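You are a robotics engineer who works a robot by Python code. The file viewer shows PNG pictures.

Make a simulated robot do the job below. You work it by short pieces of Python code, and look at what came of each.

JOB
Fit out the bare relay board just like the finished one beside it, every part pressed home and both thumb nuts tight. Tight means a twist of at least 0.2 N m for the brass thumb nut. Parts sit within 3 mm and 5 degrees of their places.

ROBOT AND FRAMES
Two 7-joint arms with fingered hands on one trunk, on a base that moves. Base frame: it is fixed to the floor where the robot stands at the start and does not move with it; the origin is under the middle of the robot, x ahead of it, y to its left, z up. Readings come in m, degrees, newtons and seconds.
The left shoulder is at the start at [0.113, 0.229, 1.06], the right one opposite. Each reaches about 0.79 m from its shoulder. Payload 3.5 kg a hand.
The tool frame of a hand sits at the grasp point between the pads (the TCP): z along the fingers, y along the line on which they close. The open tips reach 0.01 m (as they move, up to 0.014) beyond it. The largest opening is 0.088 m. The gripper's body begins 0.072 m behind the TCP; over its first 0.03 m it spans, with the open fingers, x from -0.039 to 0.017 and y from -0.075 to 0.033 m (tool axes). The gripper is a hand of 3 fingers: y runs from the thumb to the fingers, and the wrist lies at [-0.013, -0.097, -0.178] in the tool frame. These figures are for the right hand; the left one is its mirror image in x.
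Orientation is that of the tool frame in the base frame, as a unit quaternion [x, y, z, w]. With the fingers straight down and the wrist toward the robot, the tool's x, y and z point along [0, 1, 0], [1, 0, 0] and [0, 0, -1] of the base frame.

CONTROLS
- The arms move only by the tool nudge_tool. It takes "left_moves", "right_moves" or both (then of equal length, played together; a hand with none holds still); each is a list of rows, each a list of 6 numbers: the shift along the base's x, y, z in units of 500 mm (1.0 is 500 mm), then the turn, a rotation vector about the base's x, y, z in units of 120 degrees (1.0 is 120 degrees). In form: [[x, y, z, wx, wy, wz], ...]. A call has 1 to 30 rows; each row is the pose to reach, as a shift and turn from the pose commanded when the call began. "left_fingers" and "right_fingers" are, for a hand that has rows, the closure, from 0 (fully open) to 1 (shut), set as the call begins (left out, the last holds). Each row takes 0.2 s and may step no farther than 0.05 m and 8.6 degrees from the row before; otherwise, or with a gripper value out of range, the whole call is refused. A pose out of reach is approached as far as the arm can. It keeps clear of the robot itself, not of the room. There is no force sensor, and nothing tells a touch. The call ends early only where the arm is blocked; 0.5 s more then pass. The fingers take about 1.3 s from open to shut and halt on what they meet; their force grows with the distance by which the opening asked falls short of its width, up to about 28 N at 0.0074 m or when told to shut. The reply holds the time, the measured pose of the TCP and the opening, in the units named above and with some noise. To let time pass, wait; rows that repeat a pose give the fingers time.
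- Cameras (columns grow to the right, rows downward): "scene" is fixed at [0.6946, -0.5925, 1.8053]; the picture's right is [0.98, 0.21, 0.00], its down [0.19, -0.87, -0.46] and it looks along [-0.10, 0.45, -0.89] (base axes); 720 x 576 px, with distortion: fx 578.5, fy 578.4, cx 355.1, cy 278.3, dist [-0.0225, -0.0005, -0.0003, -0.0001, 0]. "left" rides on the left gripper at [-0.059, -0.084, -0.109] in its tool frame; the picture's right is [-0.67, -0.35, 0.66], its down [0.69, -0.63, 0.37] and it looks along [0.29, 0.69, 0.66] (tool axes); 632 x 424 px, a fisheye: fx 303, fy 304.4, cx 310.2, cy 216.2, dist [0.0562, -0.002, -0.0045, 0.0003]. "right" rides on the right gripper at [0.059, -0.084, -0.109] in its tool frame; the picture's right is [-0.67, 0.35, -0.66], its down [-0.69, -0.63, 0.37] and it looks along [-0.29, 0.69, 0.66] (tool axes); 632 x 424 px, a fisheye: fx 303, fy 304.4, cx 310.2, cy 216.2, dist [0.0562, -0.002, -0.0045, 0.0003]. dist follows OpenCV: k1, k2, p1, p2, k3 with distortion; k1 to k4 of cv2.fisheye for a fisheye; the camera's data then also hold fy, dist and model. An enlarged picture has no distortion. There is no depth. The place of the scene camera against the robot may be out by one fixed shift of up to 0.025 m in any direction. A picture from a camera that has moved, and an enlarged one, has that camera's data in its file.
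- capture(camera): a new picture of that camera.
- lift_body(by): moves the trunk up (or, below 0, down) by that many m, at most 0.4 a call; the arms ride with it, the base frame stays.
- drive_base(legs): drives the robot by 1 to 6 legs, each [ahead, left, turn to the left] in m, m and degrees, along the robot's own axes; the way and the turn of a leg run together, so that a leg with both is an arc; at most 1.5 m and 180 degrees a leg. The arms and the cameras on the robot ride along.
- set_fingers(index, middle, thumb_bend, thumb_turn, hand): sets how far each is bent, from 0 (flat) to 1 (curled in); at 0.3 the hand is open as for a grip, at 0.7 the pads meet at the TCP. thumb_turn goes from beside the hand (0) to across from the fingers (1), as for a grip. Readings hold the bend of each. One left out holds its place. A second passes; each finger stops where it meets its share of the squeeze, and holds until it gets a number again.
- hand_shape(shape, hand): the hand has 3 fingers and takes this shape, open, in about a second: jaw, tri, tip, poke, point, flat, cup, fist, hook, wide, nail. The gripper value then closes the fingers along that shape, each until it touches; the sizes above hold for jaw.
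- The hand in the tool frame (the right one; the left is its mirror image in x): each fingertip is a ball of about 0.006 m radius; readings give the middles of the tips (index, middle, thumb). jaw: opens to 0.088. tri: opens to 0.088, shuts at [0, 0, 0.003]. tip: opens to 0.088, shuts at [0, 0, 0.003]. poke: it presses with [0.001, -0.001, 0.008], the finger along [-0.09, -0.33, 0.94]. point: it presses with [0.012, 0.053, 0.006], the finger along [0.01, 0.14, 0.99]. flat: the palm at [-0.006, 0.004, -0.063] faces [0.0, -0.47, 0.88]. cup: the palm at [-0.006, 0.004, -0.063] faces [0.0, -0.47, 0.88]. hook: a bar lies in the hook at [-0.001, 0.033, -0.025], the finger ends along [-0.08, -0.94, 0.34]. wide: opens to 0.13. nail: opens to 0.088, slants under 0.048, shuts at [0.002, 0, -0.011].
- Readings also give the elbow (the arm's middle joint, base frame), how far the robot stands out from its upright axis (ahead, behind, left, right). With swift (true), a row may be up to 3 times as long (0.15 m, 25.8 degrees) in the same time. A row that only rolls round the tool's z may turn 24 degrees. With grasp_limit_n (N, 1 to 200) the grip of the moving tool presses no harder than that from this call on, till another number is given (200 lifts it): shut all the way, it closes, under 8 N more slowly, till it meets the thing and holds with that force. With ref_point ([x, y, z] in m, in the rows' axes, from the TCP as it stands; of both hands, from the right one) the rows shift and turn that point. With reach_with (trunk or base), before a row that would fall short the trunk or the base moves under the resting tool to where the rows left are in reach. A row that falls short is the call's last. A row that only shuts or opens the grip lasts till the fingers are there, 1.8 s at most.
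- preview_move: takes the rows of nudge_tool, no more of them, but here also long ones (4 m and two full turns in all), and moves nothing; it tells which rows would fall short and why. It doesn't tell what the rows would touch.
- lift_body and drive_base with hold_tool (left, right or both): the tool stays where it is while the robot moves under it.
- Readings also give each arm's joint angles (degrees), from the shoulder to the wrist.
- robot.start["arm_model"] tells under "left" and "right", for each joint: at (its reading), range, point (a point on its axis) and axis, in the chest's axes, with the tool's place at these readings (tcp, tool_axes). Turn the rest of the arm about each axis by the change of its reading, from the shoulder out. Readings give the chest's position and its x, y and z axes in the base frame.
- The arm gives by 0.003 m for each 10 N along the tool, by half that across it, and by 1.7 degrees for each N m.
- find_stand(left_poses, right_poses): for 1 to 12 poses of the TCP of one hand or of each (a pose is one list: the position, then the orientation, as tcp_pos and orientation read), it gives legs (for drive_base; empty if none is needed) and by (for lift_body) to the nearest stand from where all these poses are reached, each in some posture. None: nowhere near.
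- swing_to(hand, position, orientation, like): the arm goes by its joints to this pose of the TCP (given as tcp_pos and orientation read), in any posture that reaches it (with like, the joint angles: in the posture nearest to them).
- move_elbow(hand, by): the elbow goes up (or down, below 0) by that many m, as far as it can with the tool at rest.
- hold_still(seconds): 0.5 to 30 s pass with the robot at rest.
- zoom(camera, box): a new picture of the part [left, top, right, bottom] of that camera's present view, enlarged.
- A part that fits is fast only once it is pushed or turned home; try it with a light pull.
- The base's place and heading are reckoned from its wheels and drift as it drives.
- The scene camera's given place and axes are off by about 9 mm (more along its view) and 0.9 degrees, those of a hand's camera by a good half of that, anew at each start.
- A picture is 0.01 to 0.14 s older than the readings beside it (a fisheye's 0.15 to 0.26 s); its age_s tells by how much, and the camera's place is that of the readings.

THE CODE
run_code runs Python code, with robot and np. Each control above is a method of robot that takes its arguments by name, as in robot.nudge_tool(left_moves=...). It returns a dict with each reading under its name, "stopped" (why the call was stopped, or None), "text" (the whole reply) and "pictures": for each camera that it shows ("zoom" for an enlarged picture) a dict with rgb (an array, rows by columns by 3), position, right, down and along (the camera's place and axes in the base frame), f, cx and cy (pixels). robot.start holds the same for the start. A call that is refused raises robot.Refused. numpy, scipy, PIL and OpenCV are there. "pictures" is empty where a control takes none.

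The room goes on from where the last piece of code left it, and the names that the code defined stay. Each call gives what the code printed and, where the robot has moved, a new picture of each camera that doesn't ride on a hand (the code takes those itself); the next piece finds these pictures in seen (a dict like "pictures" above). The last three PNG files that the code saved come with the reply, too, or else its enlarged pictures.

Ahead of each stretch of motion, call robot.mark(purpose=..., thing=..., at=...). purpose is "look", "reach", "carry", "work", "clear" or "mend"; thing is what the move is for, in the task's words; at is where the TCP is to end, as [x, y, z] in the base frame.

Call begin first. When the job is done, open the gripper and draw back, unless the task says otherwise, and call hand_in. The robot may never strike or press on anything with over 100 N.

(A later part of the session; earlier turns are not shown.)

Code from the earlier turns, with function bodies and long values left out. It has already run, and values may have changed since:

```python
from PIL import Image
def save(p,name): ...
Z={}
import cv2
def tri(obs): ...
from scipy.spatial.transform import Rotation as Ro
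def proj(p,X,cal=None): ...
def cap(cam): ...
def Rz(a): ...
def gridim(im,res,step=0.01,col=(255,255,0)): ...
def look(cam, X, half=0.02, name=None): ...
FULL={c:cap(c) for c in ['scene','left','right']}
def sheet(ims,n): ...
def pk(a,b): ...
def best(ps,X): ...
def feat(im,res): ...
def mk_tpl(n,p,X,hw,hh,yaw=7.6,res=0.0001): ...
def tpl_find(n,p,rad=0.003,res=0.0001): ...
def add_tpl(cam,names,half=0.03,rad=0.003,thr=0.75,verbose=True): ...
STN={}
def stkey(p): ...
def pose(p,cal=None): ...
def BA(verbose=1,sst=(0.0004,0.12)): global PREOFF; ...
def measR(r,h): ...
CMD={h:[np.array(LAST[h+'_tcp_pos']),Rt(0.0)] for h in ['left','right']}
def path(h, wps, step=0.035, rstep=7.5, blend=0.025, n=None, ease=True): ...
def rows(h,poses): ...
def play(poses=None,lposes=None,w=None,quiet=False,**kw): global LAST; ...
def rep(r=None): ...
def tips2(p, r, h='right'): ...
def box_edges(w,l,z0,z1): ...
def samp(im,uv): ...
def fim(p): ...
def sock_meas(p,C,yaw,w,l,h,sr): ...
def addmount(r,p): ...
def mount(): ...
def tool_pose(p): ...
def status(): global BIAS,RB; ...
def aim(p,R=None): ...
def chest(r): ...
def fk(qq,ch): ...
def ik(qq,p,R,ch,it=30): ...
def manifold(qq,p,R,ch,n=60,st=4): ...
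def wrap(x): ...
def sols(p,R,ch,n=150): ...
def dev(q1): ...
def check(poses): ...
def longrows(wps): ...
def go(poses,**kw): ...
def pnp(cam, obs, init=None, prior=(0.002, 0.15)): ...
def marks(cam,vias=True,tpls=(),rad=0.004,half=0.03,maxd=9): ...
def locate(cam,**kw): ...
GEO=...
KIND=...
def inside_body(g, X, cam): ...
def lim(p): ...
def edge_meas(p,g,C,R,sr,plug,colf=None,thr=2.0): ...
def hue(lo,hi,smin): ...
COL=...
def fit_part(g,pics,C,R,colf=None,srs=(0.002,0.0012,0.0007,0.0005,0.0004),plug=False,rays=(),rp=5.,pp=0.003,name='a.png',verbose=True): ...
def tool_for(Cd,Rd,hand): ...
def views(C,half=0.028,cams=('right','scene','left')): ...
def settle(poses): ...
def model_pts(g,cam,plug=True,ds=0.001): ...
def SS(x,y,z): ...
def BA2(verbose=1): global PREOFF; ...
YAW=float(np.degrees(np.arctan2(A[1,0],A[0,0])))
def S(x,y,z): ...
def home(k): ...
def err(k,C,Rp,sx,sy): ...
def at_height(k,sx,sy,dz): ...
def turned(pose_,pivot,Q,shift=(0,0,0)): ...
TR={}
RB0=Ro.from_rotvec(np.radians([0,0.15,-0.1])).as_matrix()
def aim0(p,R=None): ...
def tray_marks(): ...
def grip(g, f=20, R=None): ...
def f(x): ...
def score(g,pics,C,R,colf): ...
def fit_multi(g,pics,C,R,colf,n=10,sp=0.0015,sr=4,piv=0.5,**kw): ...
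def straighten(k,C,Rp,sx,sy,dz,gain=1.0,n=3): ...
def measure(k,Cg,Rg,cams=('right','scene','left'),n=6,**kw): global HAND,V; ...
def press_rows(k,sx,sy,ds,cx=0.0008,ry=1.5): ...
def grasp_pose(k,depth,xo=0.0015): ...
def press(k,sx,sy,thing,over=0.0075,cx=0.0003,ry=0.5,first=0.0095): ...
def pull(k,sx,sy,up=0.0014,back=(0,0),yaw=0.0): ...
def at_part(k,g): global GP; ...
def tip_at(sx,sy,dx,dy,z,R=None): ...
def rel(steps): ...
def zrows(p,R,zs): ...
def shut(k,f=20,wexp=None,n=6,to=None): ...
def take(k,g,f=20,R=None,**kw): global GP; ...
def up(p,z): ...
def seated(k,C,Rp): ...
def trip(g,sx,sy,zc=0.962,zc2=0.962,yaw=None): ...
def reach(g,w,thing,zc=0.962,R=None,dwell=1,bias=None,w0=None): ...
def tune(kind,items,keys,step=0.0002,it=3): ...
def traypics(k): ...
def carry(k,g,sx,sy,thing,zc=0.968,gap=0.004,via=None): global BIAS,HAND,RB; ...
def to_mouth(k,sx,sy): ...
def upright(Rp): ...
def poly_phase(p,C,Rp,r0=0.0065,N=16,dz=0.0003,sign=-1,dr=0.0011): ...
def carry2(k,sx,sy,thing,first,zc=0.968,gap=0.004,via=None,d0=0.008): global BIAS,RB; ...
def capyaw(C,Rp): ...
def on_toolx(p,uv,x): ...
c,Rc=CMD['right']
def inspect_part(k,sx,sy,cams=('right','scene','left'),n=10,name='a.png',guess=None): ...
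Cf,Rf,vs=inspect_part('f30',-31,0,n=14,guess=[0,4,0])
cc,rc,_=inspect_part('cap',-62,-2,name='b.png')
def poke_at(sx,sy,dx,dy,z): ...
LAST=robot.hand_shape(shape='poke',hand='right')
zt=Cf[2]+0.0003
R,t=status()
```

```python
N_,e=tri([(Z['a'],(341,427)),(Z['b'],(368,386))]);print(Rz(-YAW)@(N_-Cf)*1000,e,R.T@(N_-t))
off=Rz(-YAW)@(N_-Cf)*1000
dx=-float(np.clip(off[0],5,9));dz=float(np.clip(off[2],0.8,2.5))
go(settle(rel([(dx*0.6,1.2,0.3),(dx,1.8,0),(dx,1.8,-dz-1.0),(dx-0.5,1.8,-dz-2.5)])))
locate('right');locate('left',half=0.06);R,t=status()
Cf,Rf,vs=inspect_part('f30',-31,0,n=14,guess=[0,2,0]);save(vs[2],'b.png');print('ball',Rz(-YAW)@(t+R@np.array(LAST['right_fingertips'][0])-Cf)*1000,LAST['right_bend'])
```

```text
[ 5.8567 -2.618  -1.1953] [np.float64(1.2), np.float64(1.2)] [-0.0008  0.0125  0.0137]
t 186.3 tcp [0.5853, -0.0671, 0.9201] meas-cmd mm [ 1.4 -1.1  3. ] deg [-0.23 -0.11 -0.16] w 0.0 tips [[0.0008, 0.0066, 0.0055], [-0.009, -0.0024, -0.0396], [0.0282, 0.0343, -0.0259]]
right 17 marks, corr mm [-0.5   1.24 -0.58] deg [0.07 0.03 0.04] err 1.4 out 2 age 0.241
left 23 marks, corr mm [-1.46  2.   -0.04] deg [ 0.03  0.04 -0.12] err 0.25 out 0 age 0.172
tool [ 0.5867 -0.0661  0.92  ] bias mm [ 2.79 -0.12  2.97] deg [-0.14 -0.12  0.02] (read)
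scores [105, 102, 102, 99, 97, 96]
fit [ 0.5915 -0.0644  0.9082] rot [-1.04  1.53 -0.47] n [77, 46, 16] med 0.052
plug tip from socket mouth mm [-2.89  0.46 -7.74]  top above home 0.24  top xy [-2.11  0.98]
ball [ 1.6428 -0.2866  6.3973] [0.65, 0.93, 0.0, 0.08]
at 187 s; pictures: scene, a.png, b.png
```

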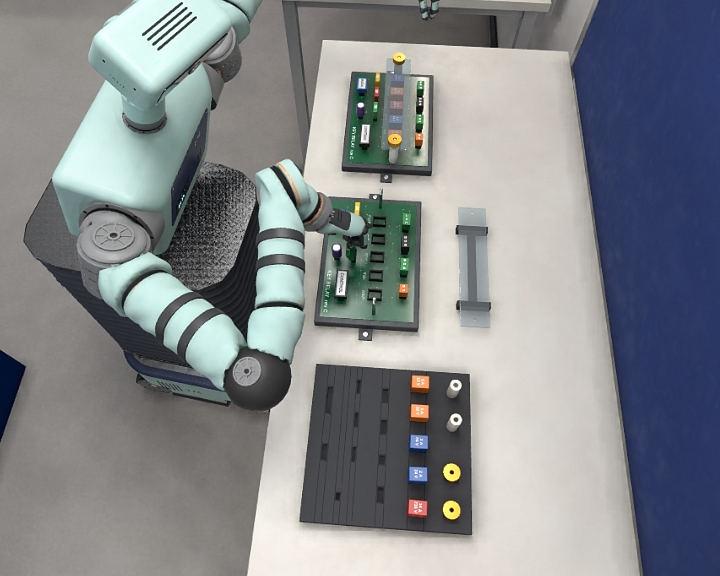

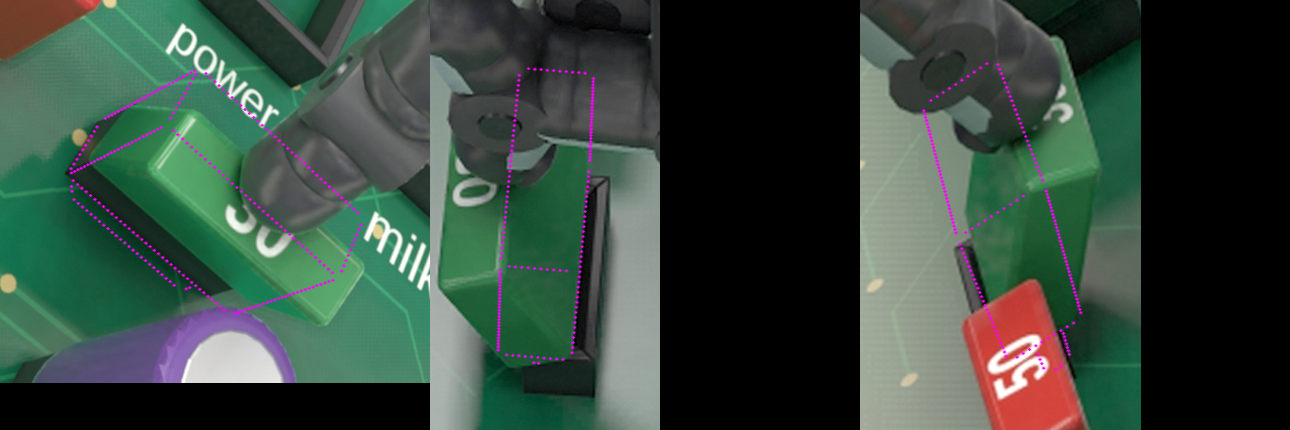

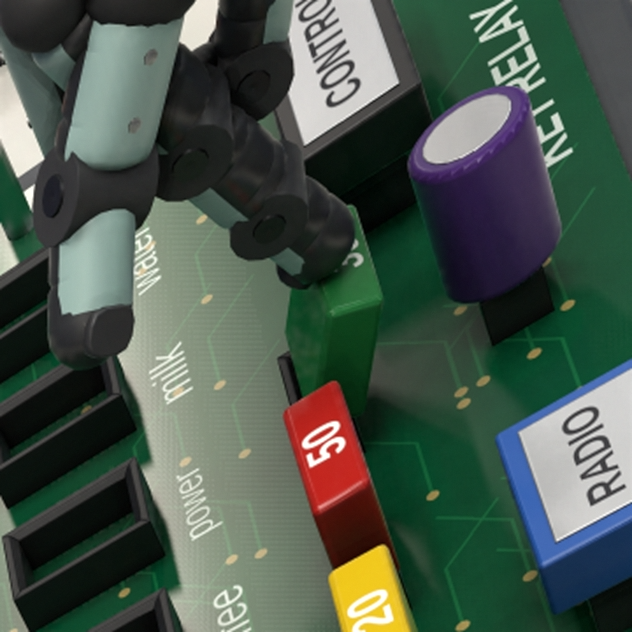

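```python
locate('right');locate('left',half=0.06);R,t=status()
Cf,Rf,vs=inspect_part('f30',-31,0,n=16,guess=[0,-20,0]);save(vs[2],'b.png');save(vs[1],'c.png')
print('ball',Rz(-YAW)@(t+R@np.array(LAST['right_fingertips'][0])-S(-31,0,home('f30')))*1000)
```

```text
right 17 marks, corr mm [-1.65  0.23 -1.45] deg [0.02 0.02 0.  ] err 0.25 out 0 age 0.229
left 23 marks, corr mm [-1.46  2.14  0.04] deg [ 0.03  0.04 -0.13] err 0.13 out 0 age 0.172
tool [ 0.585  -0.0659  0.9185] bias mm [1.1  0.17 1.48] deg [-0.12 -0.1   0.02] (seen)
scores [242, 241, 241, 240, 240, 240]
fit [ 0.584  -0.0666  0.908 ] rot [ -1.07 -21.4    0.21] n [128, 93, 95] med 0.086
plug tip from socket mouth mm [ 0.74 -0.73 -5.96]  top above home 0.04  top xy [-9.84 -0.22]
ball [-2.1045  1.1964  5.1436]
at 187 s; pictures: a.png, b.png, c.png
```

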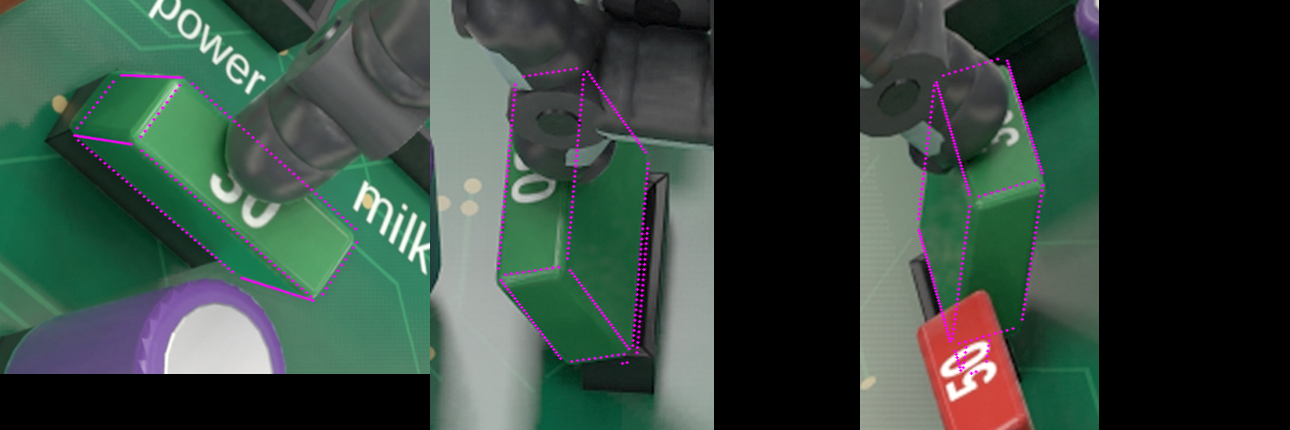

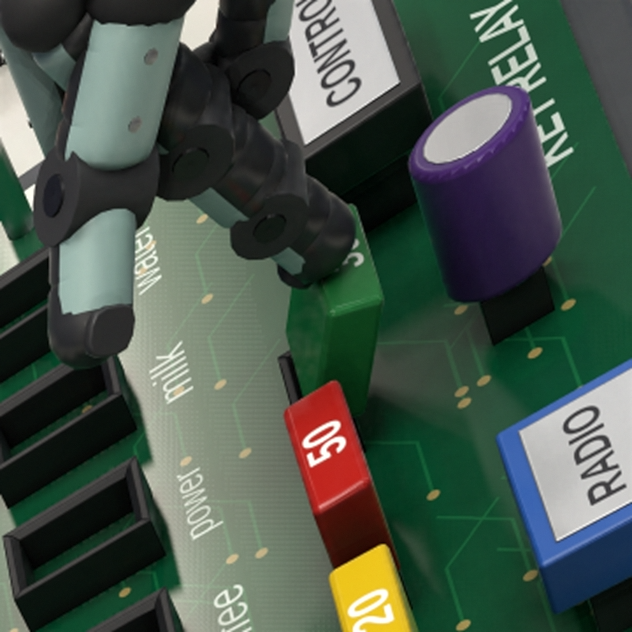

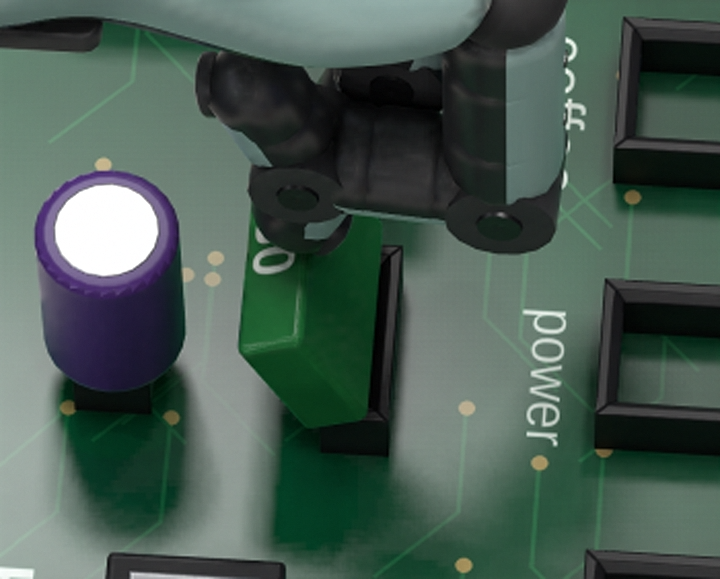

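```python
go(settle(rel([(2.5,0,1.2),(5,0,2.5),(6,0,5),(6,0,8)])))
def loc2():
    for i in range(3):
        locate('right');R,t=status()
        if stkey(FULL['right']) in STN: break
    locate('left',half=0.06);return R,t
R,t=loc2()
Cf,Rf,vs=inspect_part('f30',-31,0,n=16,guess=[0,-6,0]);save(vs[2],'b.png');save(vs[1],'c.png')
print('ball',Rz(-YAW)@(t+R@np.array(LAST['right_fingertips'][0])-S(-31,0,home('f30')))*1000)
```

```text
t 189.2 tcp [0.5903, -0.0654, 0.9248] meas-cmd mm [ 0.4 -0.1 -0.3] deg [-0.25  0.22  0.  ] w 0.0 tips [[0.0006, 0.0073, 0.0045], [-0.009, -0.0024, -0.0396], [0.0288, 0.0336, -0.0256]]
right 19 marks, corr mm [ 0.04  1.12 -1.43] deg [ 0.02  0.01 -0.01] err 0.13 out 0 age 0.226
tool [ 0.5888 -0.065   0.9249] bias mm [-1.11  0.21 -0.13] deg [-0.16  0.19  0.03] (seen)
left 23 marks, corr mm [-0.51  0.59  1.59] deg [-0.02 -0.03 -0.02] err 0.21 out 0 age 0.169
scores [271, 271, 270, 270, 266, 259]
fit [ 0.593  -0.0653  0.9087] rot [ 0.29 -1.79  0.35] n [132, 115, 74] med 0.049
plug tip from socket mouth mm [ 0.15  0.05 -7.17]  top above home 0.82  top xy [-0.75 -0.1 ]
ball [ 2.3842  1.3247 12.5017]
at 189 s; pictures: scene, a.png, b.png, c.png
```

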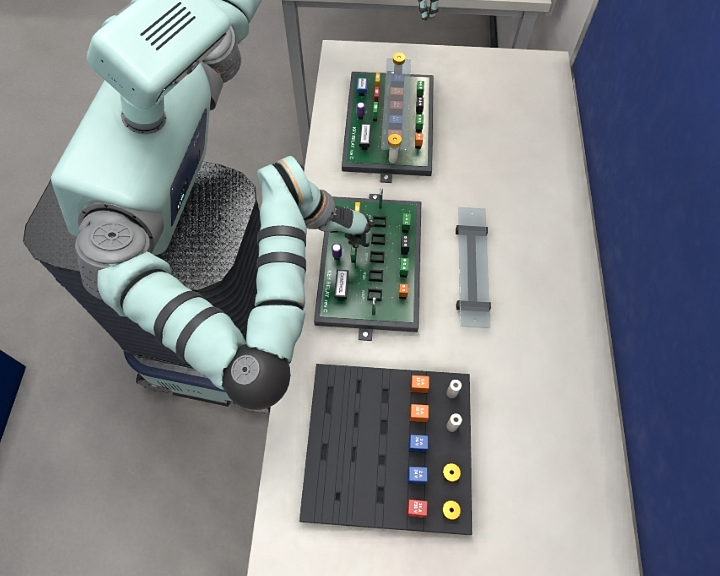

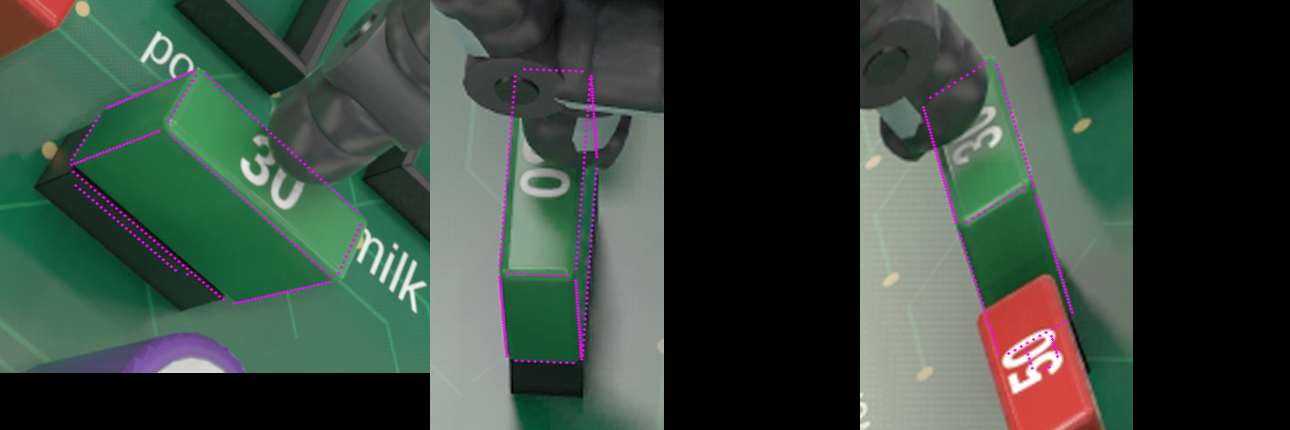

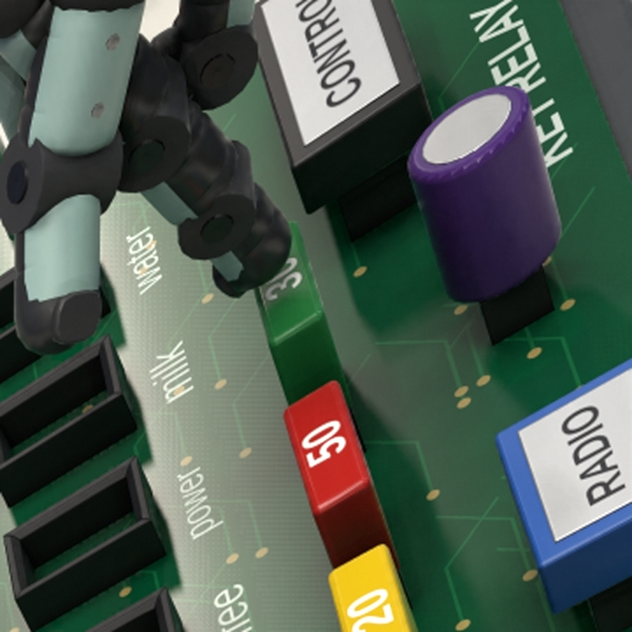

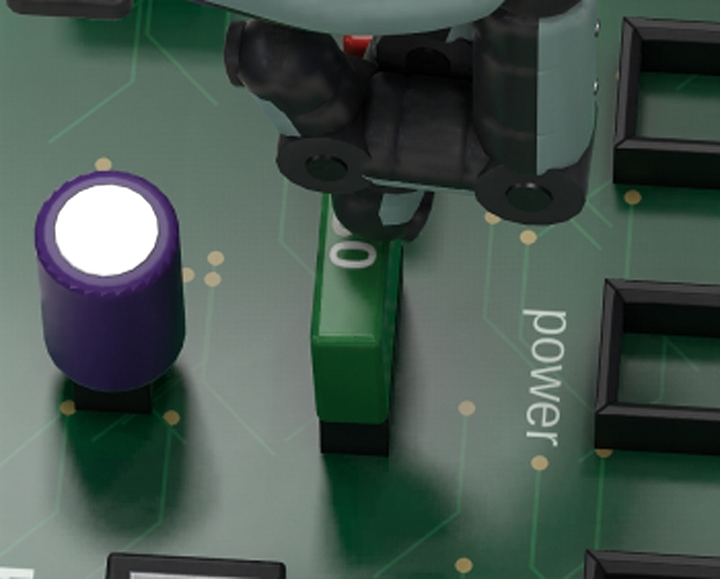

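```python
def side(p,C,hw,hh,res,yaw=None):
    Q=Rz(YAW if yaw is None else yaw);nx=int(round(2*hw/res));ny=int(round(2*hh/res))
    u=(np.arange(nx)-(nx-1)/2)*res;v=-(np.arange(ny)-(ny-1)/2)*res;U,W=np.meshgrid(u,v)
    X=np.stack([U.ravel(),0*U.ravel(),W.ravel()],1)@Q.T+C;m=proj(p,X).astype(np.float32).reshape(ny,nx,2)
    im=cv2.remap(np.asarray(p['rgb']).astype(np.uint8),m[...,0],m[...,1],cv2.INTER_CUBIC)
    return gridim(((im/255.)**0.6*255).astype(np.uint8),res,0.002)
P0=S(-31,1.3,Cf[2]+0.006)
ps=[look(c,P0,0.02) for c in('left','scene','right')]
Image.fromarray(sheet([side(p,P0,0.014,0.014,0.00006) for p in ps],3)).save('a.png')
```

```text
at 189 s; pictures: a.png
```

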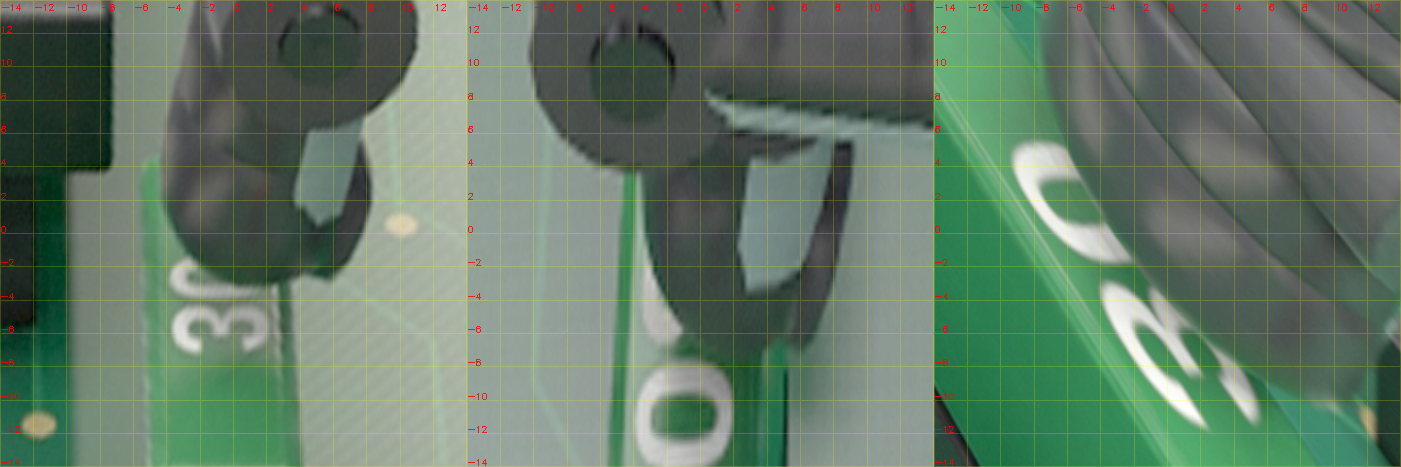

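```python
print(GEO)
robot.mark(purpose='mend',thing='green fuse',at=[float(v) for v in CMD['right'][0]+Rz(YAW)@np.array([-0.002,0,-0.011])])
go(settle(rel([(-2.4,-0.6,-1.0),(-2.6,-0.8,-4.0)])))
status()
Cf,Rf,vs=inspect_part('f30',-31,0)
print(LAST['right_fingertips'])
```

```text
{'term3': {'w': 0.015, 'l': 0.025, 'h': 0.018, 'pw': 0.007, 'pl': 0.02, 'ph': 0.008, 'circ': [(0, -0.008, 0.0025), (0, 0, 0.0025), (0, 0.008, 0.0025)], 'mz': 0.0004}, 'term2': {'w': 0.015, 'l': 0.0167, 'h': 0.018, 'pw': 0.007, 'pl': 0.012, 'ph': 0.008, 'circ': [(0, -0.004, 0.0025), (0, 0.004, 0.0025)], 'mz': 0.0004}, 'fuse': {'w': 0.0092, 'l': 0.028000000000000008, 'h': 0.0212, 'pw': 0.003, 'pl': 0.02, 'ph': 0.007800000000000001, 'bev': 0.0006, 'home': 0.021}, 'relay': {'w': 0.028, 'l': 0.021, 'h': 0.0275, 'pw': 0.02, 'pl': 0.014, 'ph': 0.0105, 'home': 0.03}, 'radio': {'w': 0.022, 'l': 0.034, 'h': 0.011, 'pw': 0.006, 'pl': 0.022, 'ph': 0.011, 'rect': (0.016, 0.028), 'home': 0.014}, 'ctl': {'w': 0.022, 'l': 0.054, 'h': 0.011, 'pw': 0.006, 'pl': 0.042, 'ph': 0.011, 'rect': (0.016, 0.048), 'home': 0.014}, 'cap': {'r': 0.009, 'h': 0.026, 'pw': 0.004, 'pl': 0.008, 'ph': 0.008, 'circ': [(0, 0, 0.0066)]}}
t 190.4 tcp [0.5882, -0.0652, 0.9208] meas-cmd mm [ 0.8  1.2 -0.3] deg [-0.25  0.22  0.  ] w 0.0 tips [[0.0015, 0.0067, 0.004], [-0.009, -0.0024, -0.0396], [0.0284, 0.034, -0.0243]]
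tool [ 0.587  -0.066   0.9231] bias mm [-0.4   0.34  1.99] deg [-0.19  0.15  0.14] (read)
scores [187, 187, 181, 181, 178, 162]
fit [ 0.5907 -0.0639  0.9124] rot [-2.44 -6.83 -0.87] n [128, 64, 49] med 0.066
plug tip from socket mouth mm [ 0.61  0.33 -3.33]  top above home 4.44  top xy [-2.83  1.59]
[[0.0015, 0.0067, 0.004], [-0.009, -0.0024, -0.0396], [0.0284, 0.034, -0.0243]]
at 191 s; pictures: scene, a.png
```

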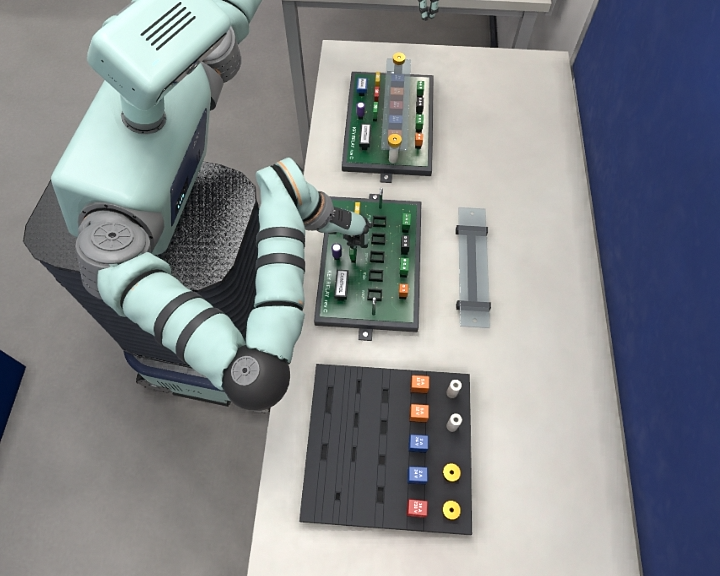

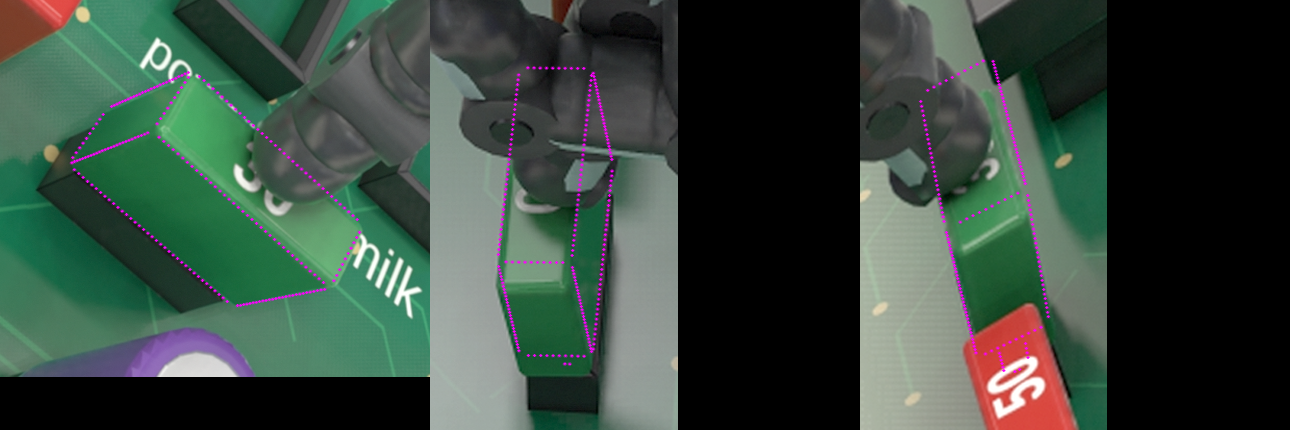

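```python
loc2(); status()
Cf,Rf,vs=inspect_part('f30',-31,0,guess=(0.3,-3,0.3))
```

```text
right 17 marks, corr mm [-0.6   0.17 -1.42] deg [ 0.04 -0.   -0.11] err 0.25 out 0 age 0.223
tool [ 0.5863 -0.066   0.9216] bias mm [-1.09  0.42  0.54] deg [-0.15  0.15  0.03] (seen)
left 23 marks, corr mm [-0.15  0.42  1.75] deg [ 0.    0.01 -0.02] err 0.25 out 0 age 0.166
tool [ 0.5863 -0.066   0.9216] bias mm [-1.09  0.42  0.54] deg [-0.15  0.15  0.03] (seen)
scores [194, 192, 192, 191, 191, 191]
fit [ 0.5913 -0.0648  0.9093] rot [-1.59 -6.17 -0.72] n [127, 73, 76] med 0.096
plug tip from socket mouth mm [ 0.71 -0.19 -6.4 ]  top above home 1.42  top xy [-2.41  0.63]
at 191 s; pictures: a.png
```

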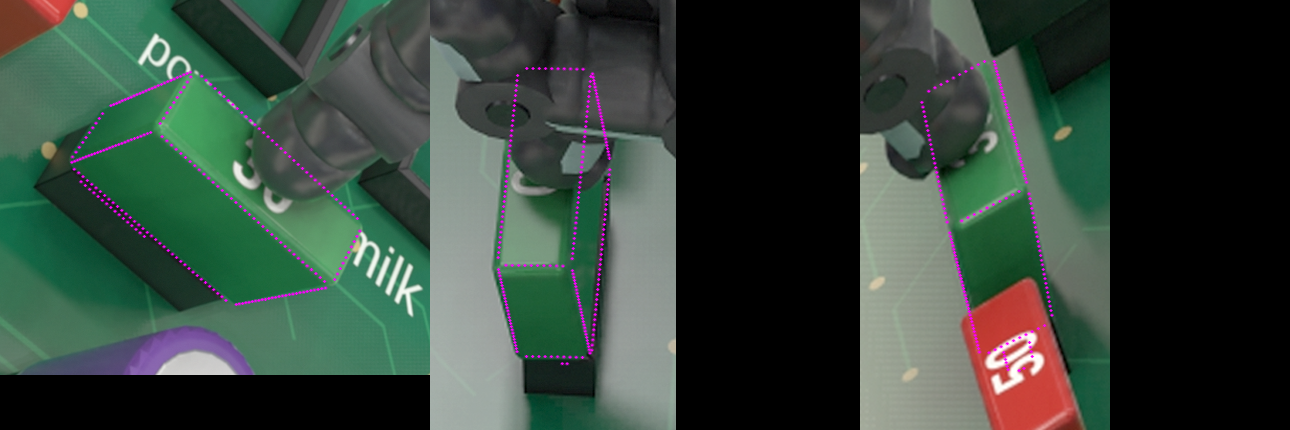

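```python
go(settle(rel([(1.2,-0.2,-0.8),(2.4,-0.4,-2.2)])))
loc2()
Cf,Rf,vs=inspect_part('f30',-31,0,guess=(0,-2,0))
print(LAST['right_fingertips'])
```

```text
t 191.8 tcp [0.5901, -0.0663, 0.919] meas-cmd mm [0.3 0.2 0.1] deg [-0.25  0.22  0.  ] w 0.0 tips [[0.0039, 0.0013, 0.0021], [-0.009, -0.0024, -0.0396], [0.0295, 0.0334, -0.0258]]
right 18 marks, corr mm [-0.02  1.1  -1.11] deg [ 0.01 -0.01  0.01] err 0.27 out 0 age 0.22
tool [ 0.5895 -0.0661  0.9188] bias mm [-0.36  0.33 -0.03] deg [-0.2   0.16  0.03] (seen)
left 23 marks, corr mm [0.09 0.63 1.5 ] deg [0.01 0.03 0.  ] err 0.18 out 0 age 0.163
scores [120, 115, 113, 97, 96, 96]
fit [ 0.5906 -0.0652  0.9097] rot [-2.66 -3.41 -0.27] n [85, 52, 34] med 0.071
plug tip from socket mouth mm [-1.35 -1.02 -6.19]  top above home 1.73  top xy [-3.07  0.33]
[[0.0039, 0.0013, 0.0021], [-0.009, -0.0024, -0.0396], [0.0295, 0.0334, -0.0258]]
at 192 s; pictures: scene, a.png
```

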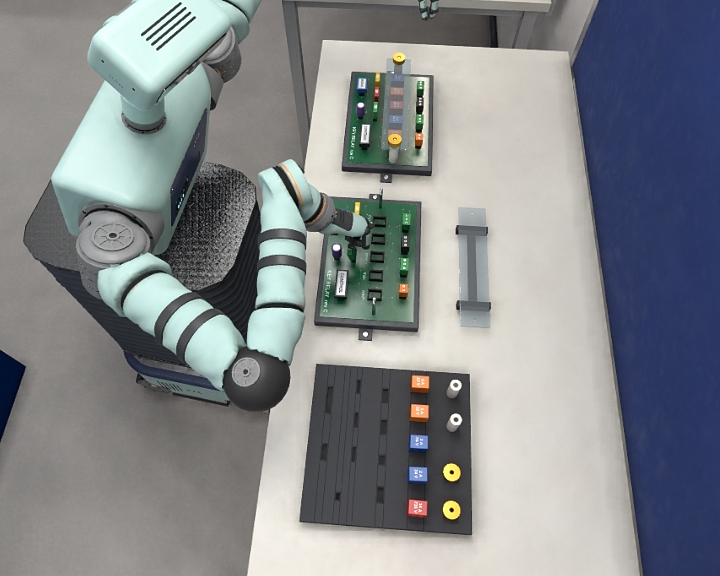

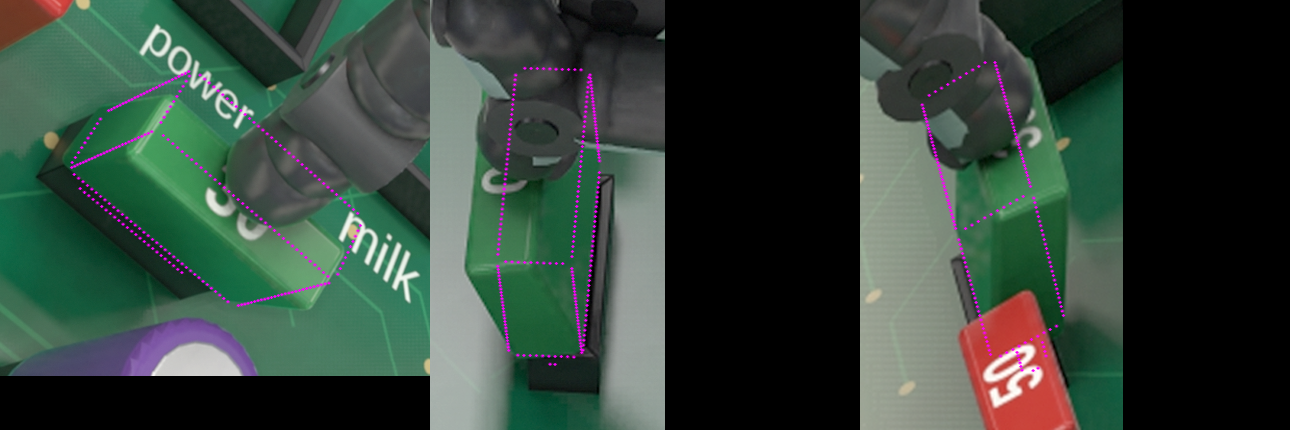

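```python
Cf,Rf,vs=inspect_part('f30',-31,0,guess=(0,-17,0),n=14)
print(LAST['text'])
```

```text
scores [271, 271, 265, 264, 264, 263]
fit [ 0.5866 -0.0654  0.909 ] rot [ -1.7 -15.3  -0.1] n [125, 107, 103] med 0.067
plug tip from socket mouth mm [ 0.51 -0.23 -5.84]  top above home 1.12  top xy [-7.14  0.62]
time_s: 191.8
left_tcp_pos: [0.6207, 0.3601, 1.1115]
left_orientation: [0.939, 0.343, -0.002, 0.001]
left_grip_width: 0.0876
left_shape: jaw
left_bend: [0.3, 0.3, 0.3, 0.97]
left_fingertips: [[-0.0052, 0.0495, 0.0027], [0.009, 0.05, 0.0029], [0.0002, -0.05, 0.001]]
left_joint angles: [99.5, 102.2, -49.2, 92.3, 158.8, -104.1, 8.8]
left_elbow: [0.3261, 0.5102, 1.1445]
right_tcp_pos: [0.5901, -0.0663, 0.919]
right_orientation: [0.66, 0.752, -0.002, 0.001]
right_grip_width: 0.0
right_shape: poke
right_bend: [0.71, 0.93, 0.0, 0.07]
right_fingertips: [[0.0039, 0.0013, 0.0021], [-0.009, -0.0024, -0.0396], [0.0295, 0.0334, -0.0258]]
right_joint angles: [95.9, 53.7, -58.3, 133.9, 103.9, -122.6, 130.9]
right_elbow: [0.5221, -0.3752, 1.0576]
right joints allow a turn about the tool's z of: [90.0, -140.0]
trunk travel left (down, up): [-0.125, 0.33]
robot x, y, heading: [0.1339, -0.0026, 0.1]
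stands out: [0.539, 0.245, 0.576, 0.437]
chest position: [0.1949, -0.0004, 1.0396]
chest axes: [[0.9588, -0.0004, -0.284], [0.0002, 1.0, -0.0008], [0.284, 0.0007, 0.9588]]
at 192 s; pictures: a.png
```

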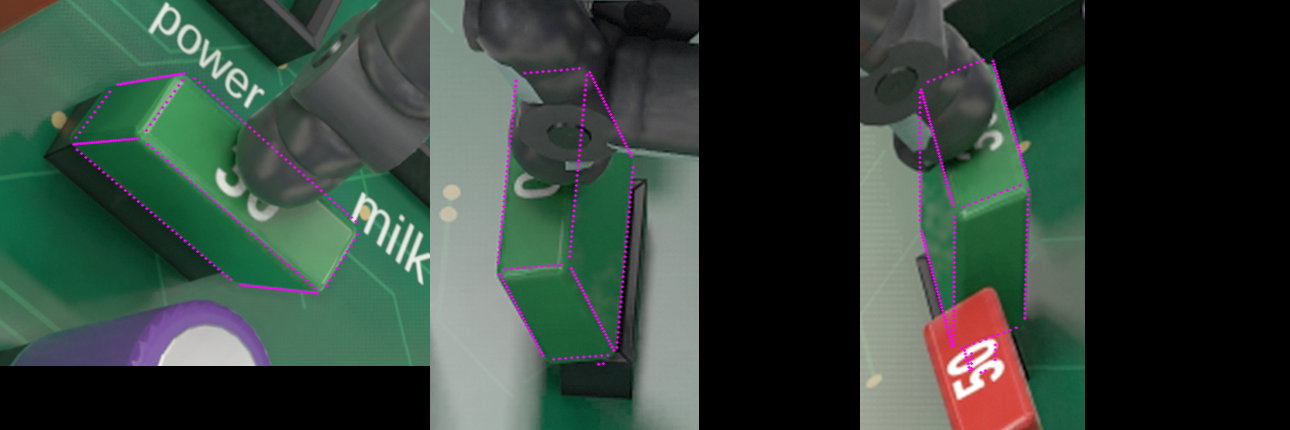

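```python
robot.mark(purpose='mend',thing='green fuse',at=[float(v) for v in S(-31,2,0.94)])
go(rel([(3,0,1),(6,0,5),(6,1,14),(5,2,22)]))
r=robot.hand_shape(shape='jaw',hand='right');LAST=r;rep(r)
loc2()
Cf,Rf,vs=inspect_part('f30',-31,0,guess=(0,-4,0),n=14)
```

```text
t 193.2 tcp [0.5945, -0.0642, 0.9408] meas-cmd mm [-0.  -0.4 -0.1] deg [-0.25  0.22  0.  ] w 0.0 tips [[0.0011, 0.0043, 0.0043], [-0.009, -0.0024, -0.0396], [0.0298, 0.0333, -0.0262]]
t 194.1 tcp [0.5945, -0.0643, 0.9406] meas-cmd mm [-0.  -0.5 -0.3] deg [-0.09  0.23  0.  ] w 0.0341 tips [[0.0009, 0.0466, 0.0038], [-0.0097, 0.0449, 0.0035], [0.0263, 0.0376, -0.0292]]
right 23 marks, corr mm [-0.54  0.44 -0.85] deg [-0.01 -0.05 -0.06] err 0.23 out 0 age 0.219
tool [ 0.5933 -0.0636  0.9406] bias mm [-1.24  0.23 -0.25] deg [-0.15  0.19  0.02] (seen)
left 24 marks, corr mm [-0.03  0.71  1.27] deg [-0.06  0.03 -0.  ] err 0.14 out 0 age 0.19
scores [314, 314, 314, 314, 313, 313]
fit [ 0.5922 -0.0644  0.9092] rot [-2.37 -3.46 -0.05] n [137, 153, 95] med 0.067
plug tip from socket mouth mm [ 0.34 -0.26 -6.65]  top above home 1.27  top xy [-1.41  0.94]
at 201 s; pictures: scene, a.png
```

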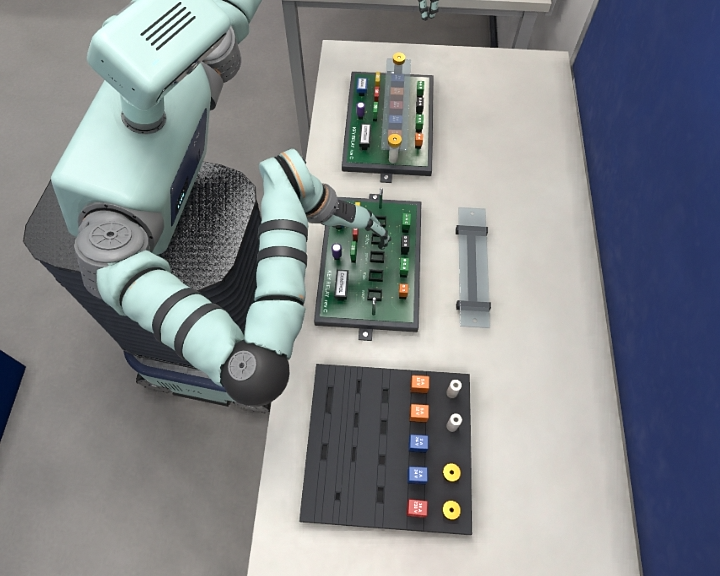

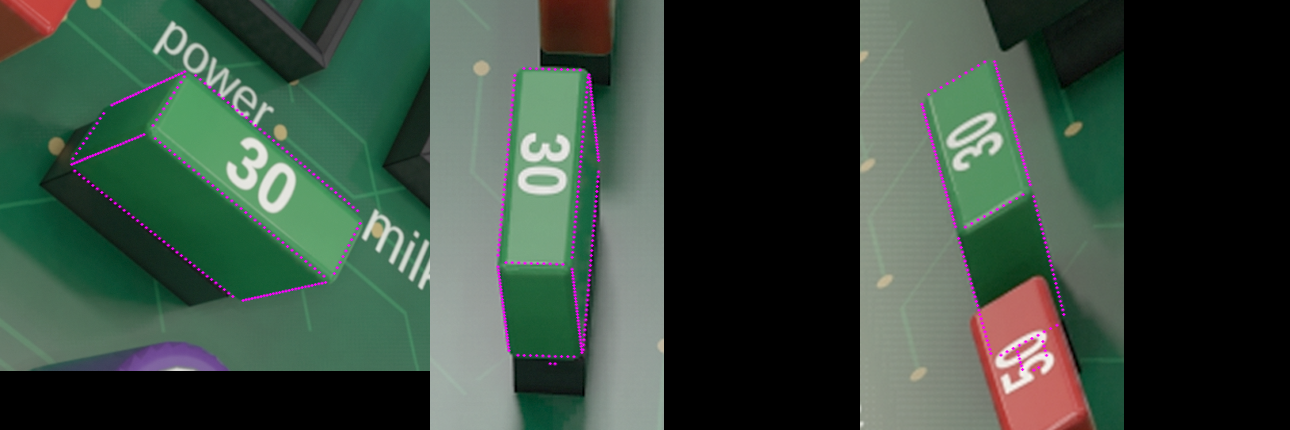

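```python
r=robot.capture(camera='right');print(r['text'][:1500])
p=cap('right');save(p,'b.png')
print(TR['f30'], home('f30'), home('cap'))
```

```text
taken
(array([ 0.6578, -0.3602,  0.8939]), array([[ 0.9911, -0.1323,  0.0117],
       [ 0.1324,  0.9912, -0.0035],
       [-0.0111,  0.005 ,  0.9999]])) 0.9079229951697005 0.9129229951697005
at 203 s; pictures: b.png
```

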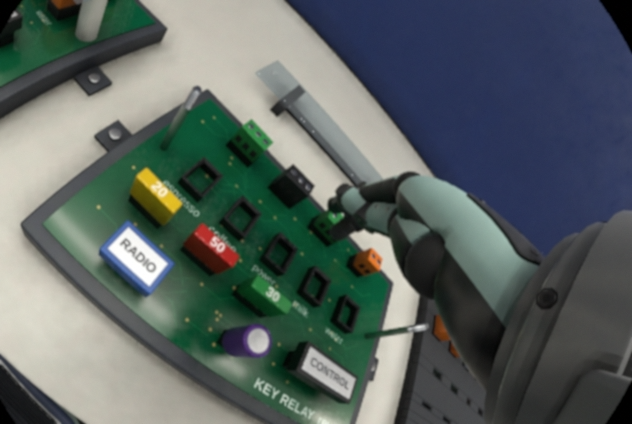

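```python
r=robot.hold_still(seconds=0.5);LAST=r
print({k:r[k] for k in r if k.startswith('right')})
look('scene',CMD['right'][0]+[0,0,0.03],0.09,'a');look('left',CMD['right'][0]+[0,0,0.03],0.09,'b')
```

```text
{'right_tcp_pos': [0.5944, -0.0643, 0.9406], 'right_orientation': [0.66, 0.752, -0.002, 0.001], 'right_grip_width': 0.0373, 'right_shape': 'jaw', 'right_bend': [0.21, 0.3, 0.0, 0.0], 'right_fingertips': [[0.0049, 0.0599, -0.0019], [-0.0087, 0.05, 0.0026], [0.0113, 0.0404, -0.0281]], 'right_joint angles': [99.4, 54.1, -57.5, 131.8, 107.6, -122.4, 129.8], 'right_elbow': [0.5189, -0.3719, 1.07]}
at 206 s; pictures: scene, a.png, b.png
```

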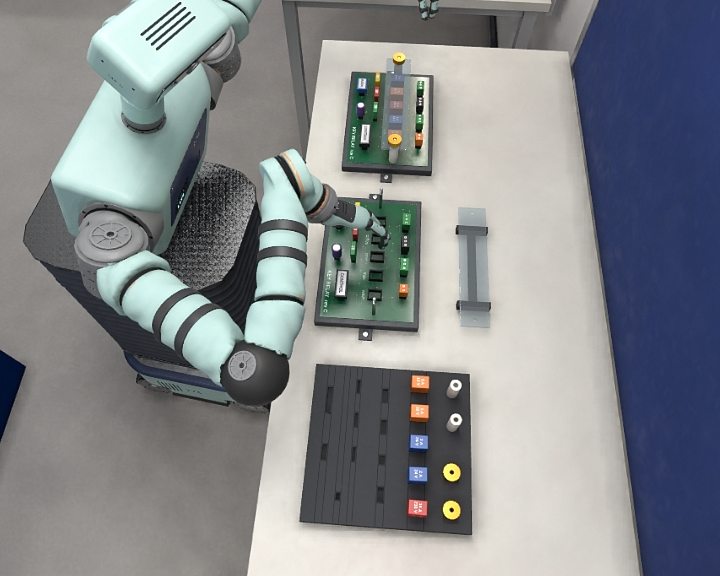

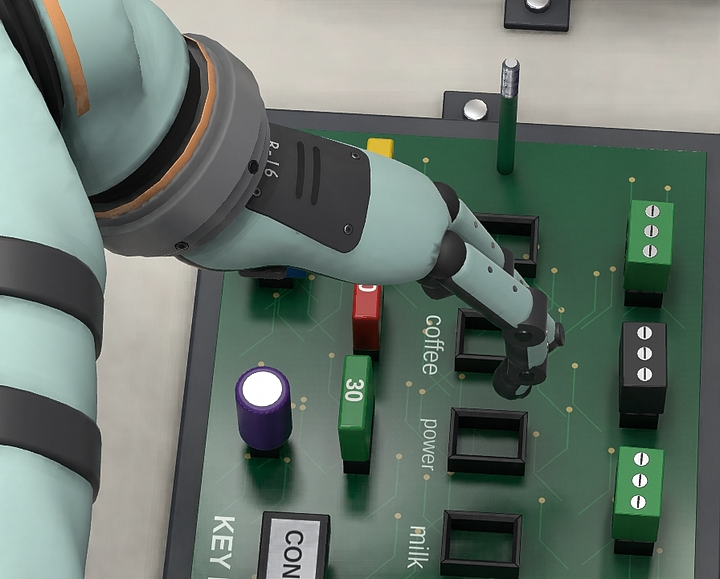

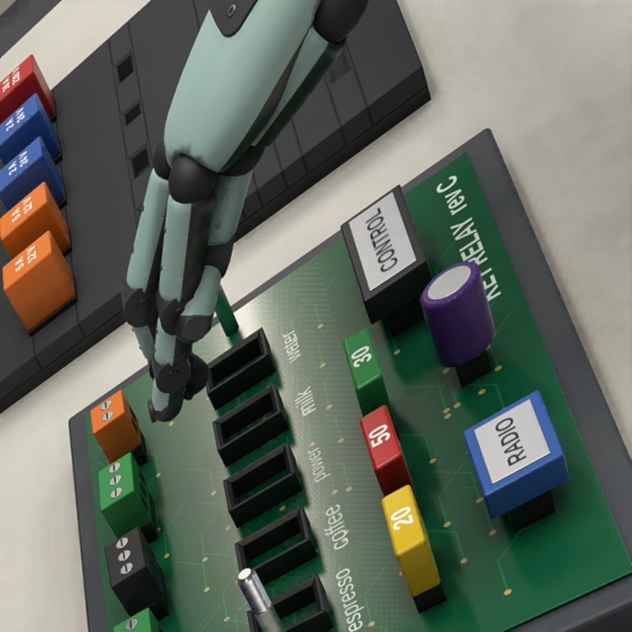

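```python
r=robot.set_fingers(index=0.0,middle=0.15,thumb_bend=0.3,thumb_turn=1.0,hand='right');LAST=r
print({k:r[k] for k in r if k.startswith('right')}, r['stopped'])
```

```text
{'right_tcp_pos': [0.5944, -0.0642, 0.9406], 'right_orientation': [0.66, 0.752, -0.002, 0.001], 'right_grip_width': 0.0468, 'right_shape': 'fingers', 'right_bend': [0.1, 0.15, 0.32, 0.42], 'right_fingertips': [[0.0088, 0.0716, -0.0105], [-0.0095, 0.072, -0.0016], [0.0448, 0.0219, -0.0182]], 'right_joint angles': [99.4, 54.1, -57.5, 131.8, 107.6, -122.4, 129.8], 'right_elbow': [0.5189, -0.3719, 1.07]} None
at 209 s; pictures: scene
```

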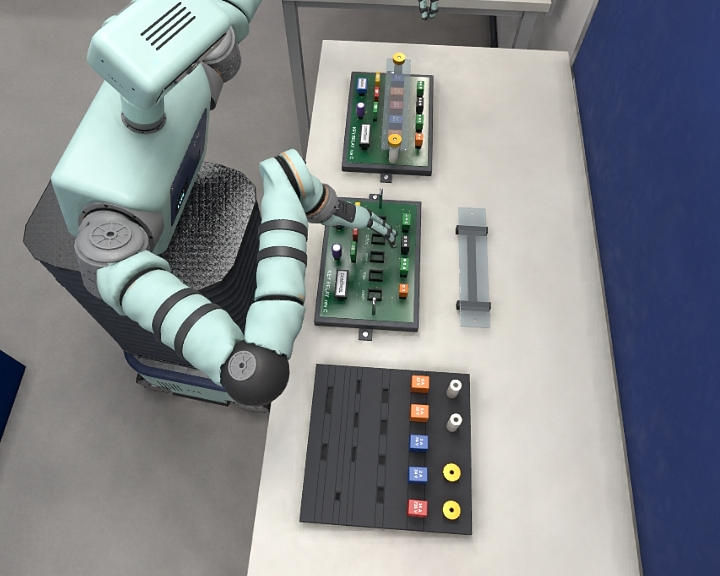

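```python
p=cap('right');save(p,'b.png')
look('left',CMD['right'][0]+[0,0,0.03],0.09,'a');
```

```text
at 209 s; pictures: b.png, a.png
```

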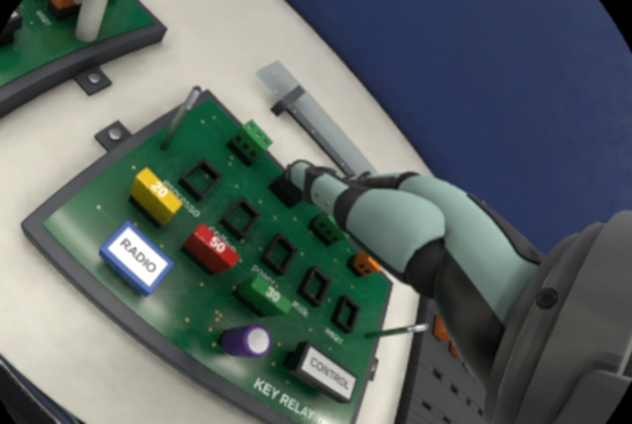

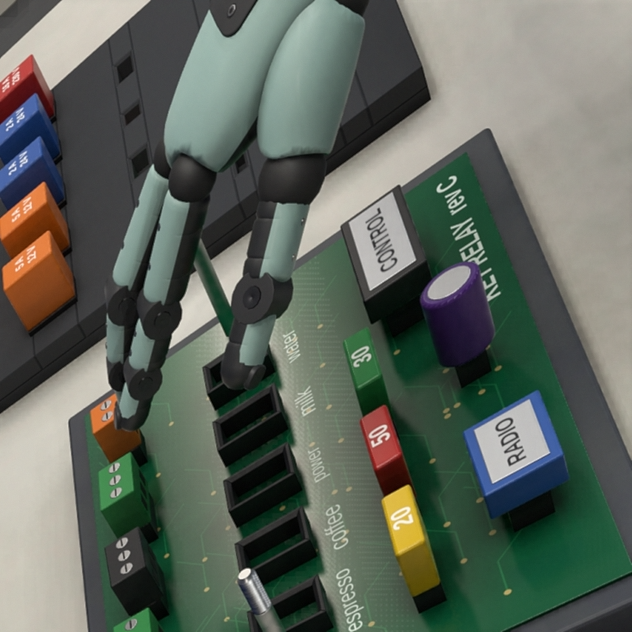

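```python
r=robot.hand_shape(shape='jaw',hand='right');LAST=r
print({k:r[k] for k in r if k.startswith('right')}, r['stopped'])
```

```text
{'right_tcp_pos': [0.5945, -0.0643, 0.9406], 'right_orientation': [0.66, 0.752, -0.002, 0.001], 'right_grip_width': 0.0841, 'right_shape': 'jaw', 'right_bend': [0.32, 0.31, 0.33, 0.96], 'right_fingertips': [[0.0048, 0.0488, 0.0024], [-0.0089, 0.0482, 0.0036], [0.0018, -0.0491, 0.0021]], 'right_joint angles': [99.4, 54.1, -57.5, 131.8, 107.6, -122.4, 129.8], 'right_elbow': [0.5189, -0.3719, 1.07]} None
at 210 s; pictures: scene
```

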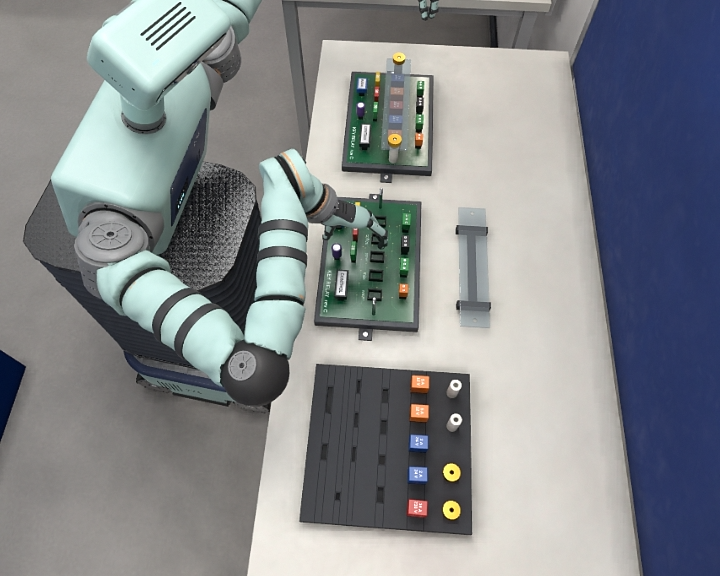

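```python
BIAS=np.array([-0.0012,0.0003,-0.0003])
gF=S(-30.3,3.5,0.9066)
robot.mark(purpose='mend',thing='green fuse',at=[float(v) for v in gF])
c,Rc=CMD['right'];hp,hR=aim(up(gF,0.929))
ps=path('right',[(hp,hR)],n=6)+[aim(up(gF,0.921)),aim(up(gF,0.9145))]
go(settle(ps),w=0.016,grasp_limit_n=20)
R,t=loc2()
print(Rz(-YAW)@(t-gF)*1000)
Cm=S(-42,1,0.91)
ims=[side(look(c_,Cm,0.04),Cm,0.03,0.025,0.0001) for c_ in ('scene','left')]
from PIL import Image
Image.fromarray(np.hstack(ims)).save('a.png')
look('right',Cm,0.04,'b');
```

```text
t 212.7 tcp [0.5947, -0.0618, 0.9151] meas-cmd mm [-0.5  0.1  0.3] deg [-0.4   0.26  0.13] w 0.0154 tips [[0.0048, 0.0136, 0.0044], [-0.0094, 0.0132, 0.0028], [0.0003, -0.015, 0.0023]]
right 15 marks, corr mm [-1.07  0.52 -0.3 ] deg [ 0.05 -0.01  0.04] err 0.28 out 0 age 0.217
tool [ 0.5931 -0.0617  0.9151] bias mm [-2.08  0.21  0.29] deg [-0.33  0.22  0.17] (seen)
left 21 marks, corr mm [-0.44  0.57  1.8 ] deg [-0.02 -0.   -0.02] err 0.25 out 0 age 0.194
[-0.8866  0.0261  8.4882]
at 213 s; pictures: scene, a.png, b.png
```

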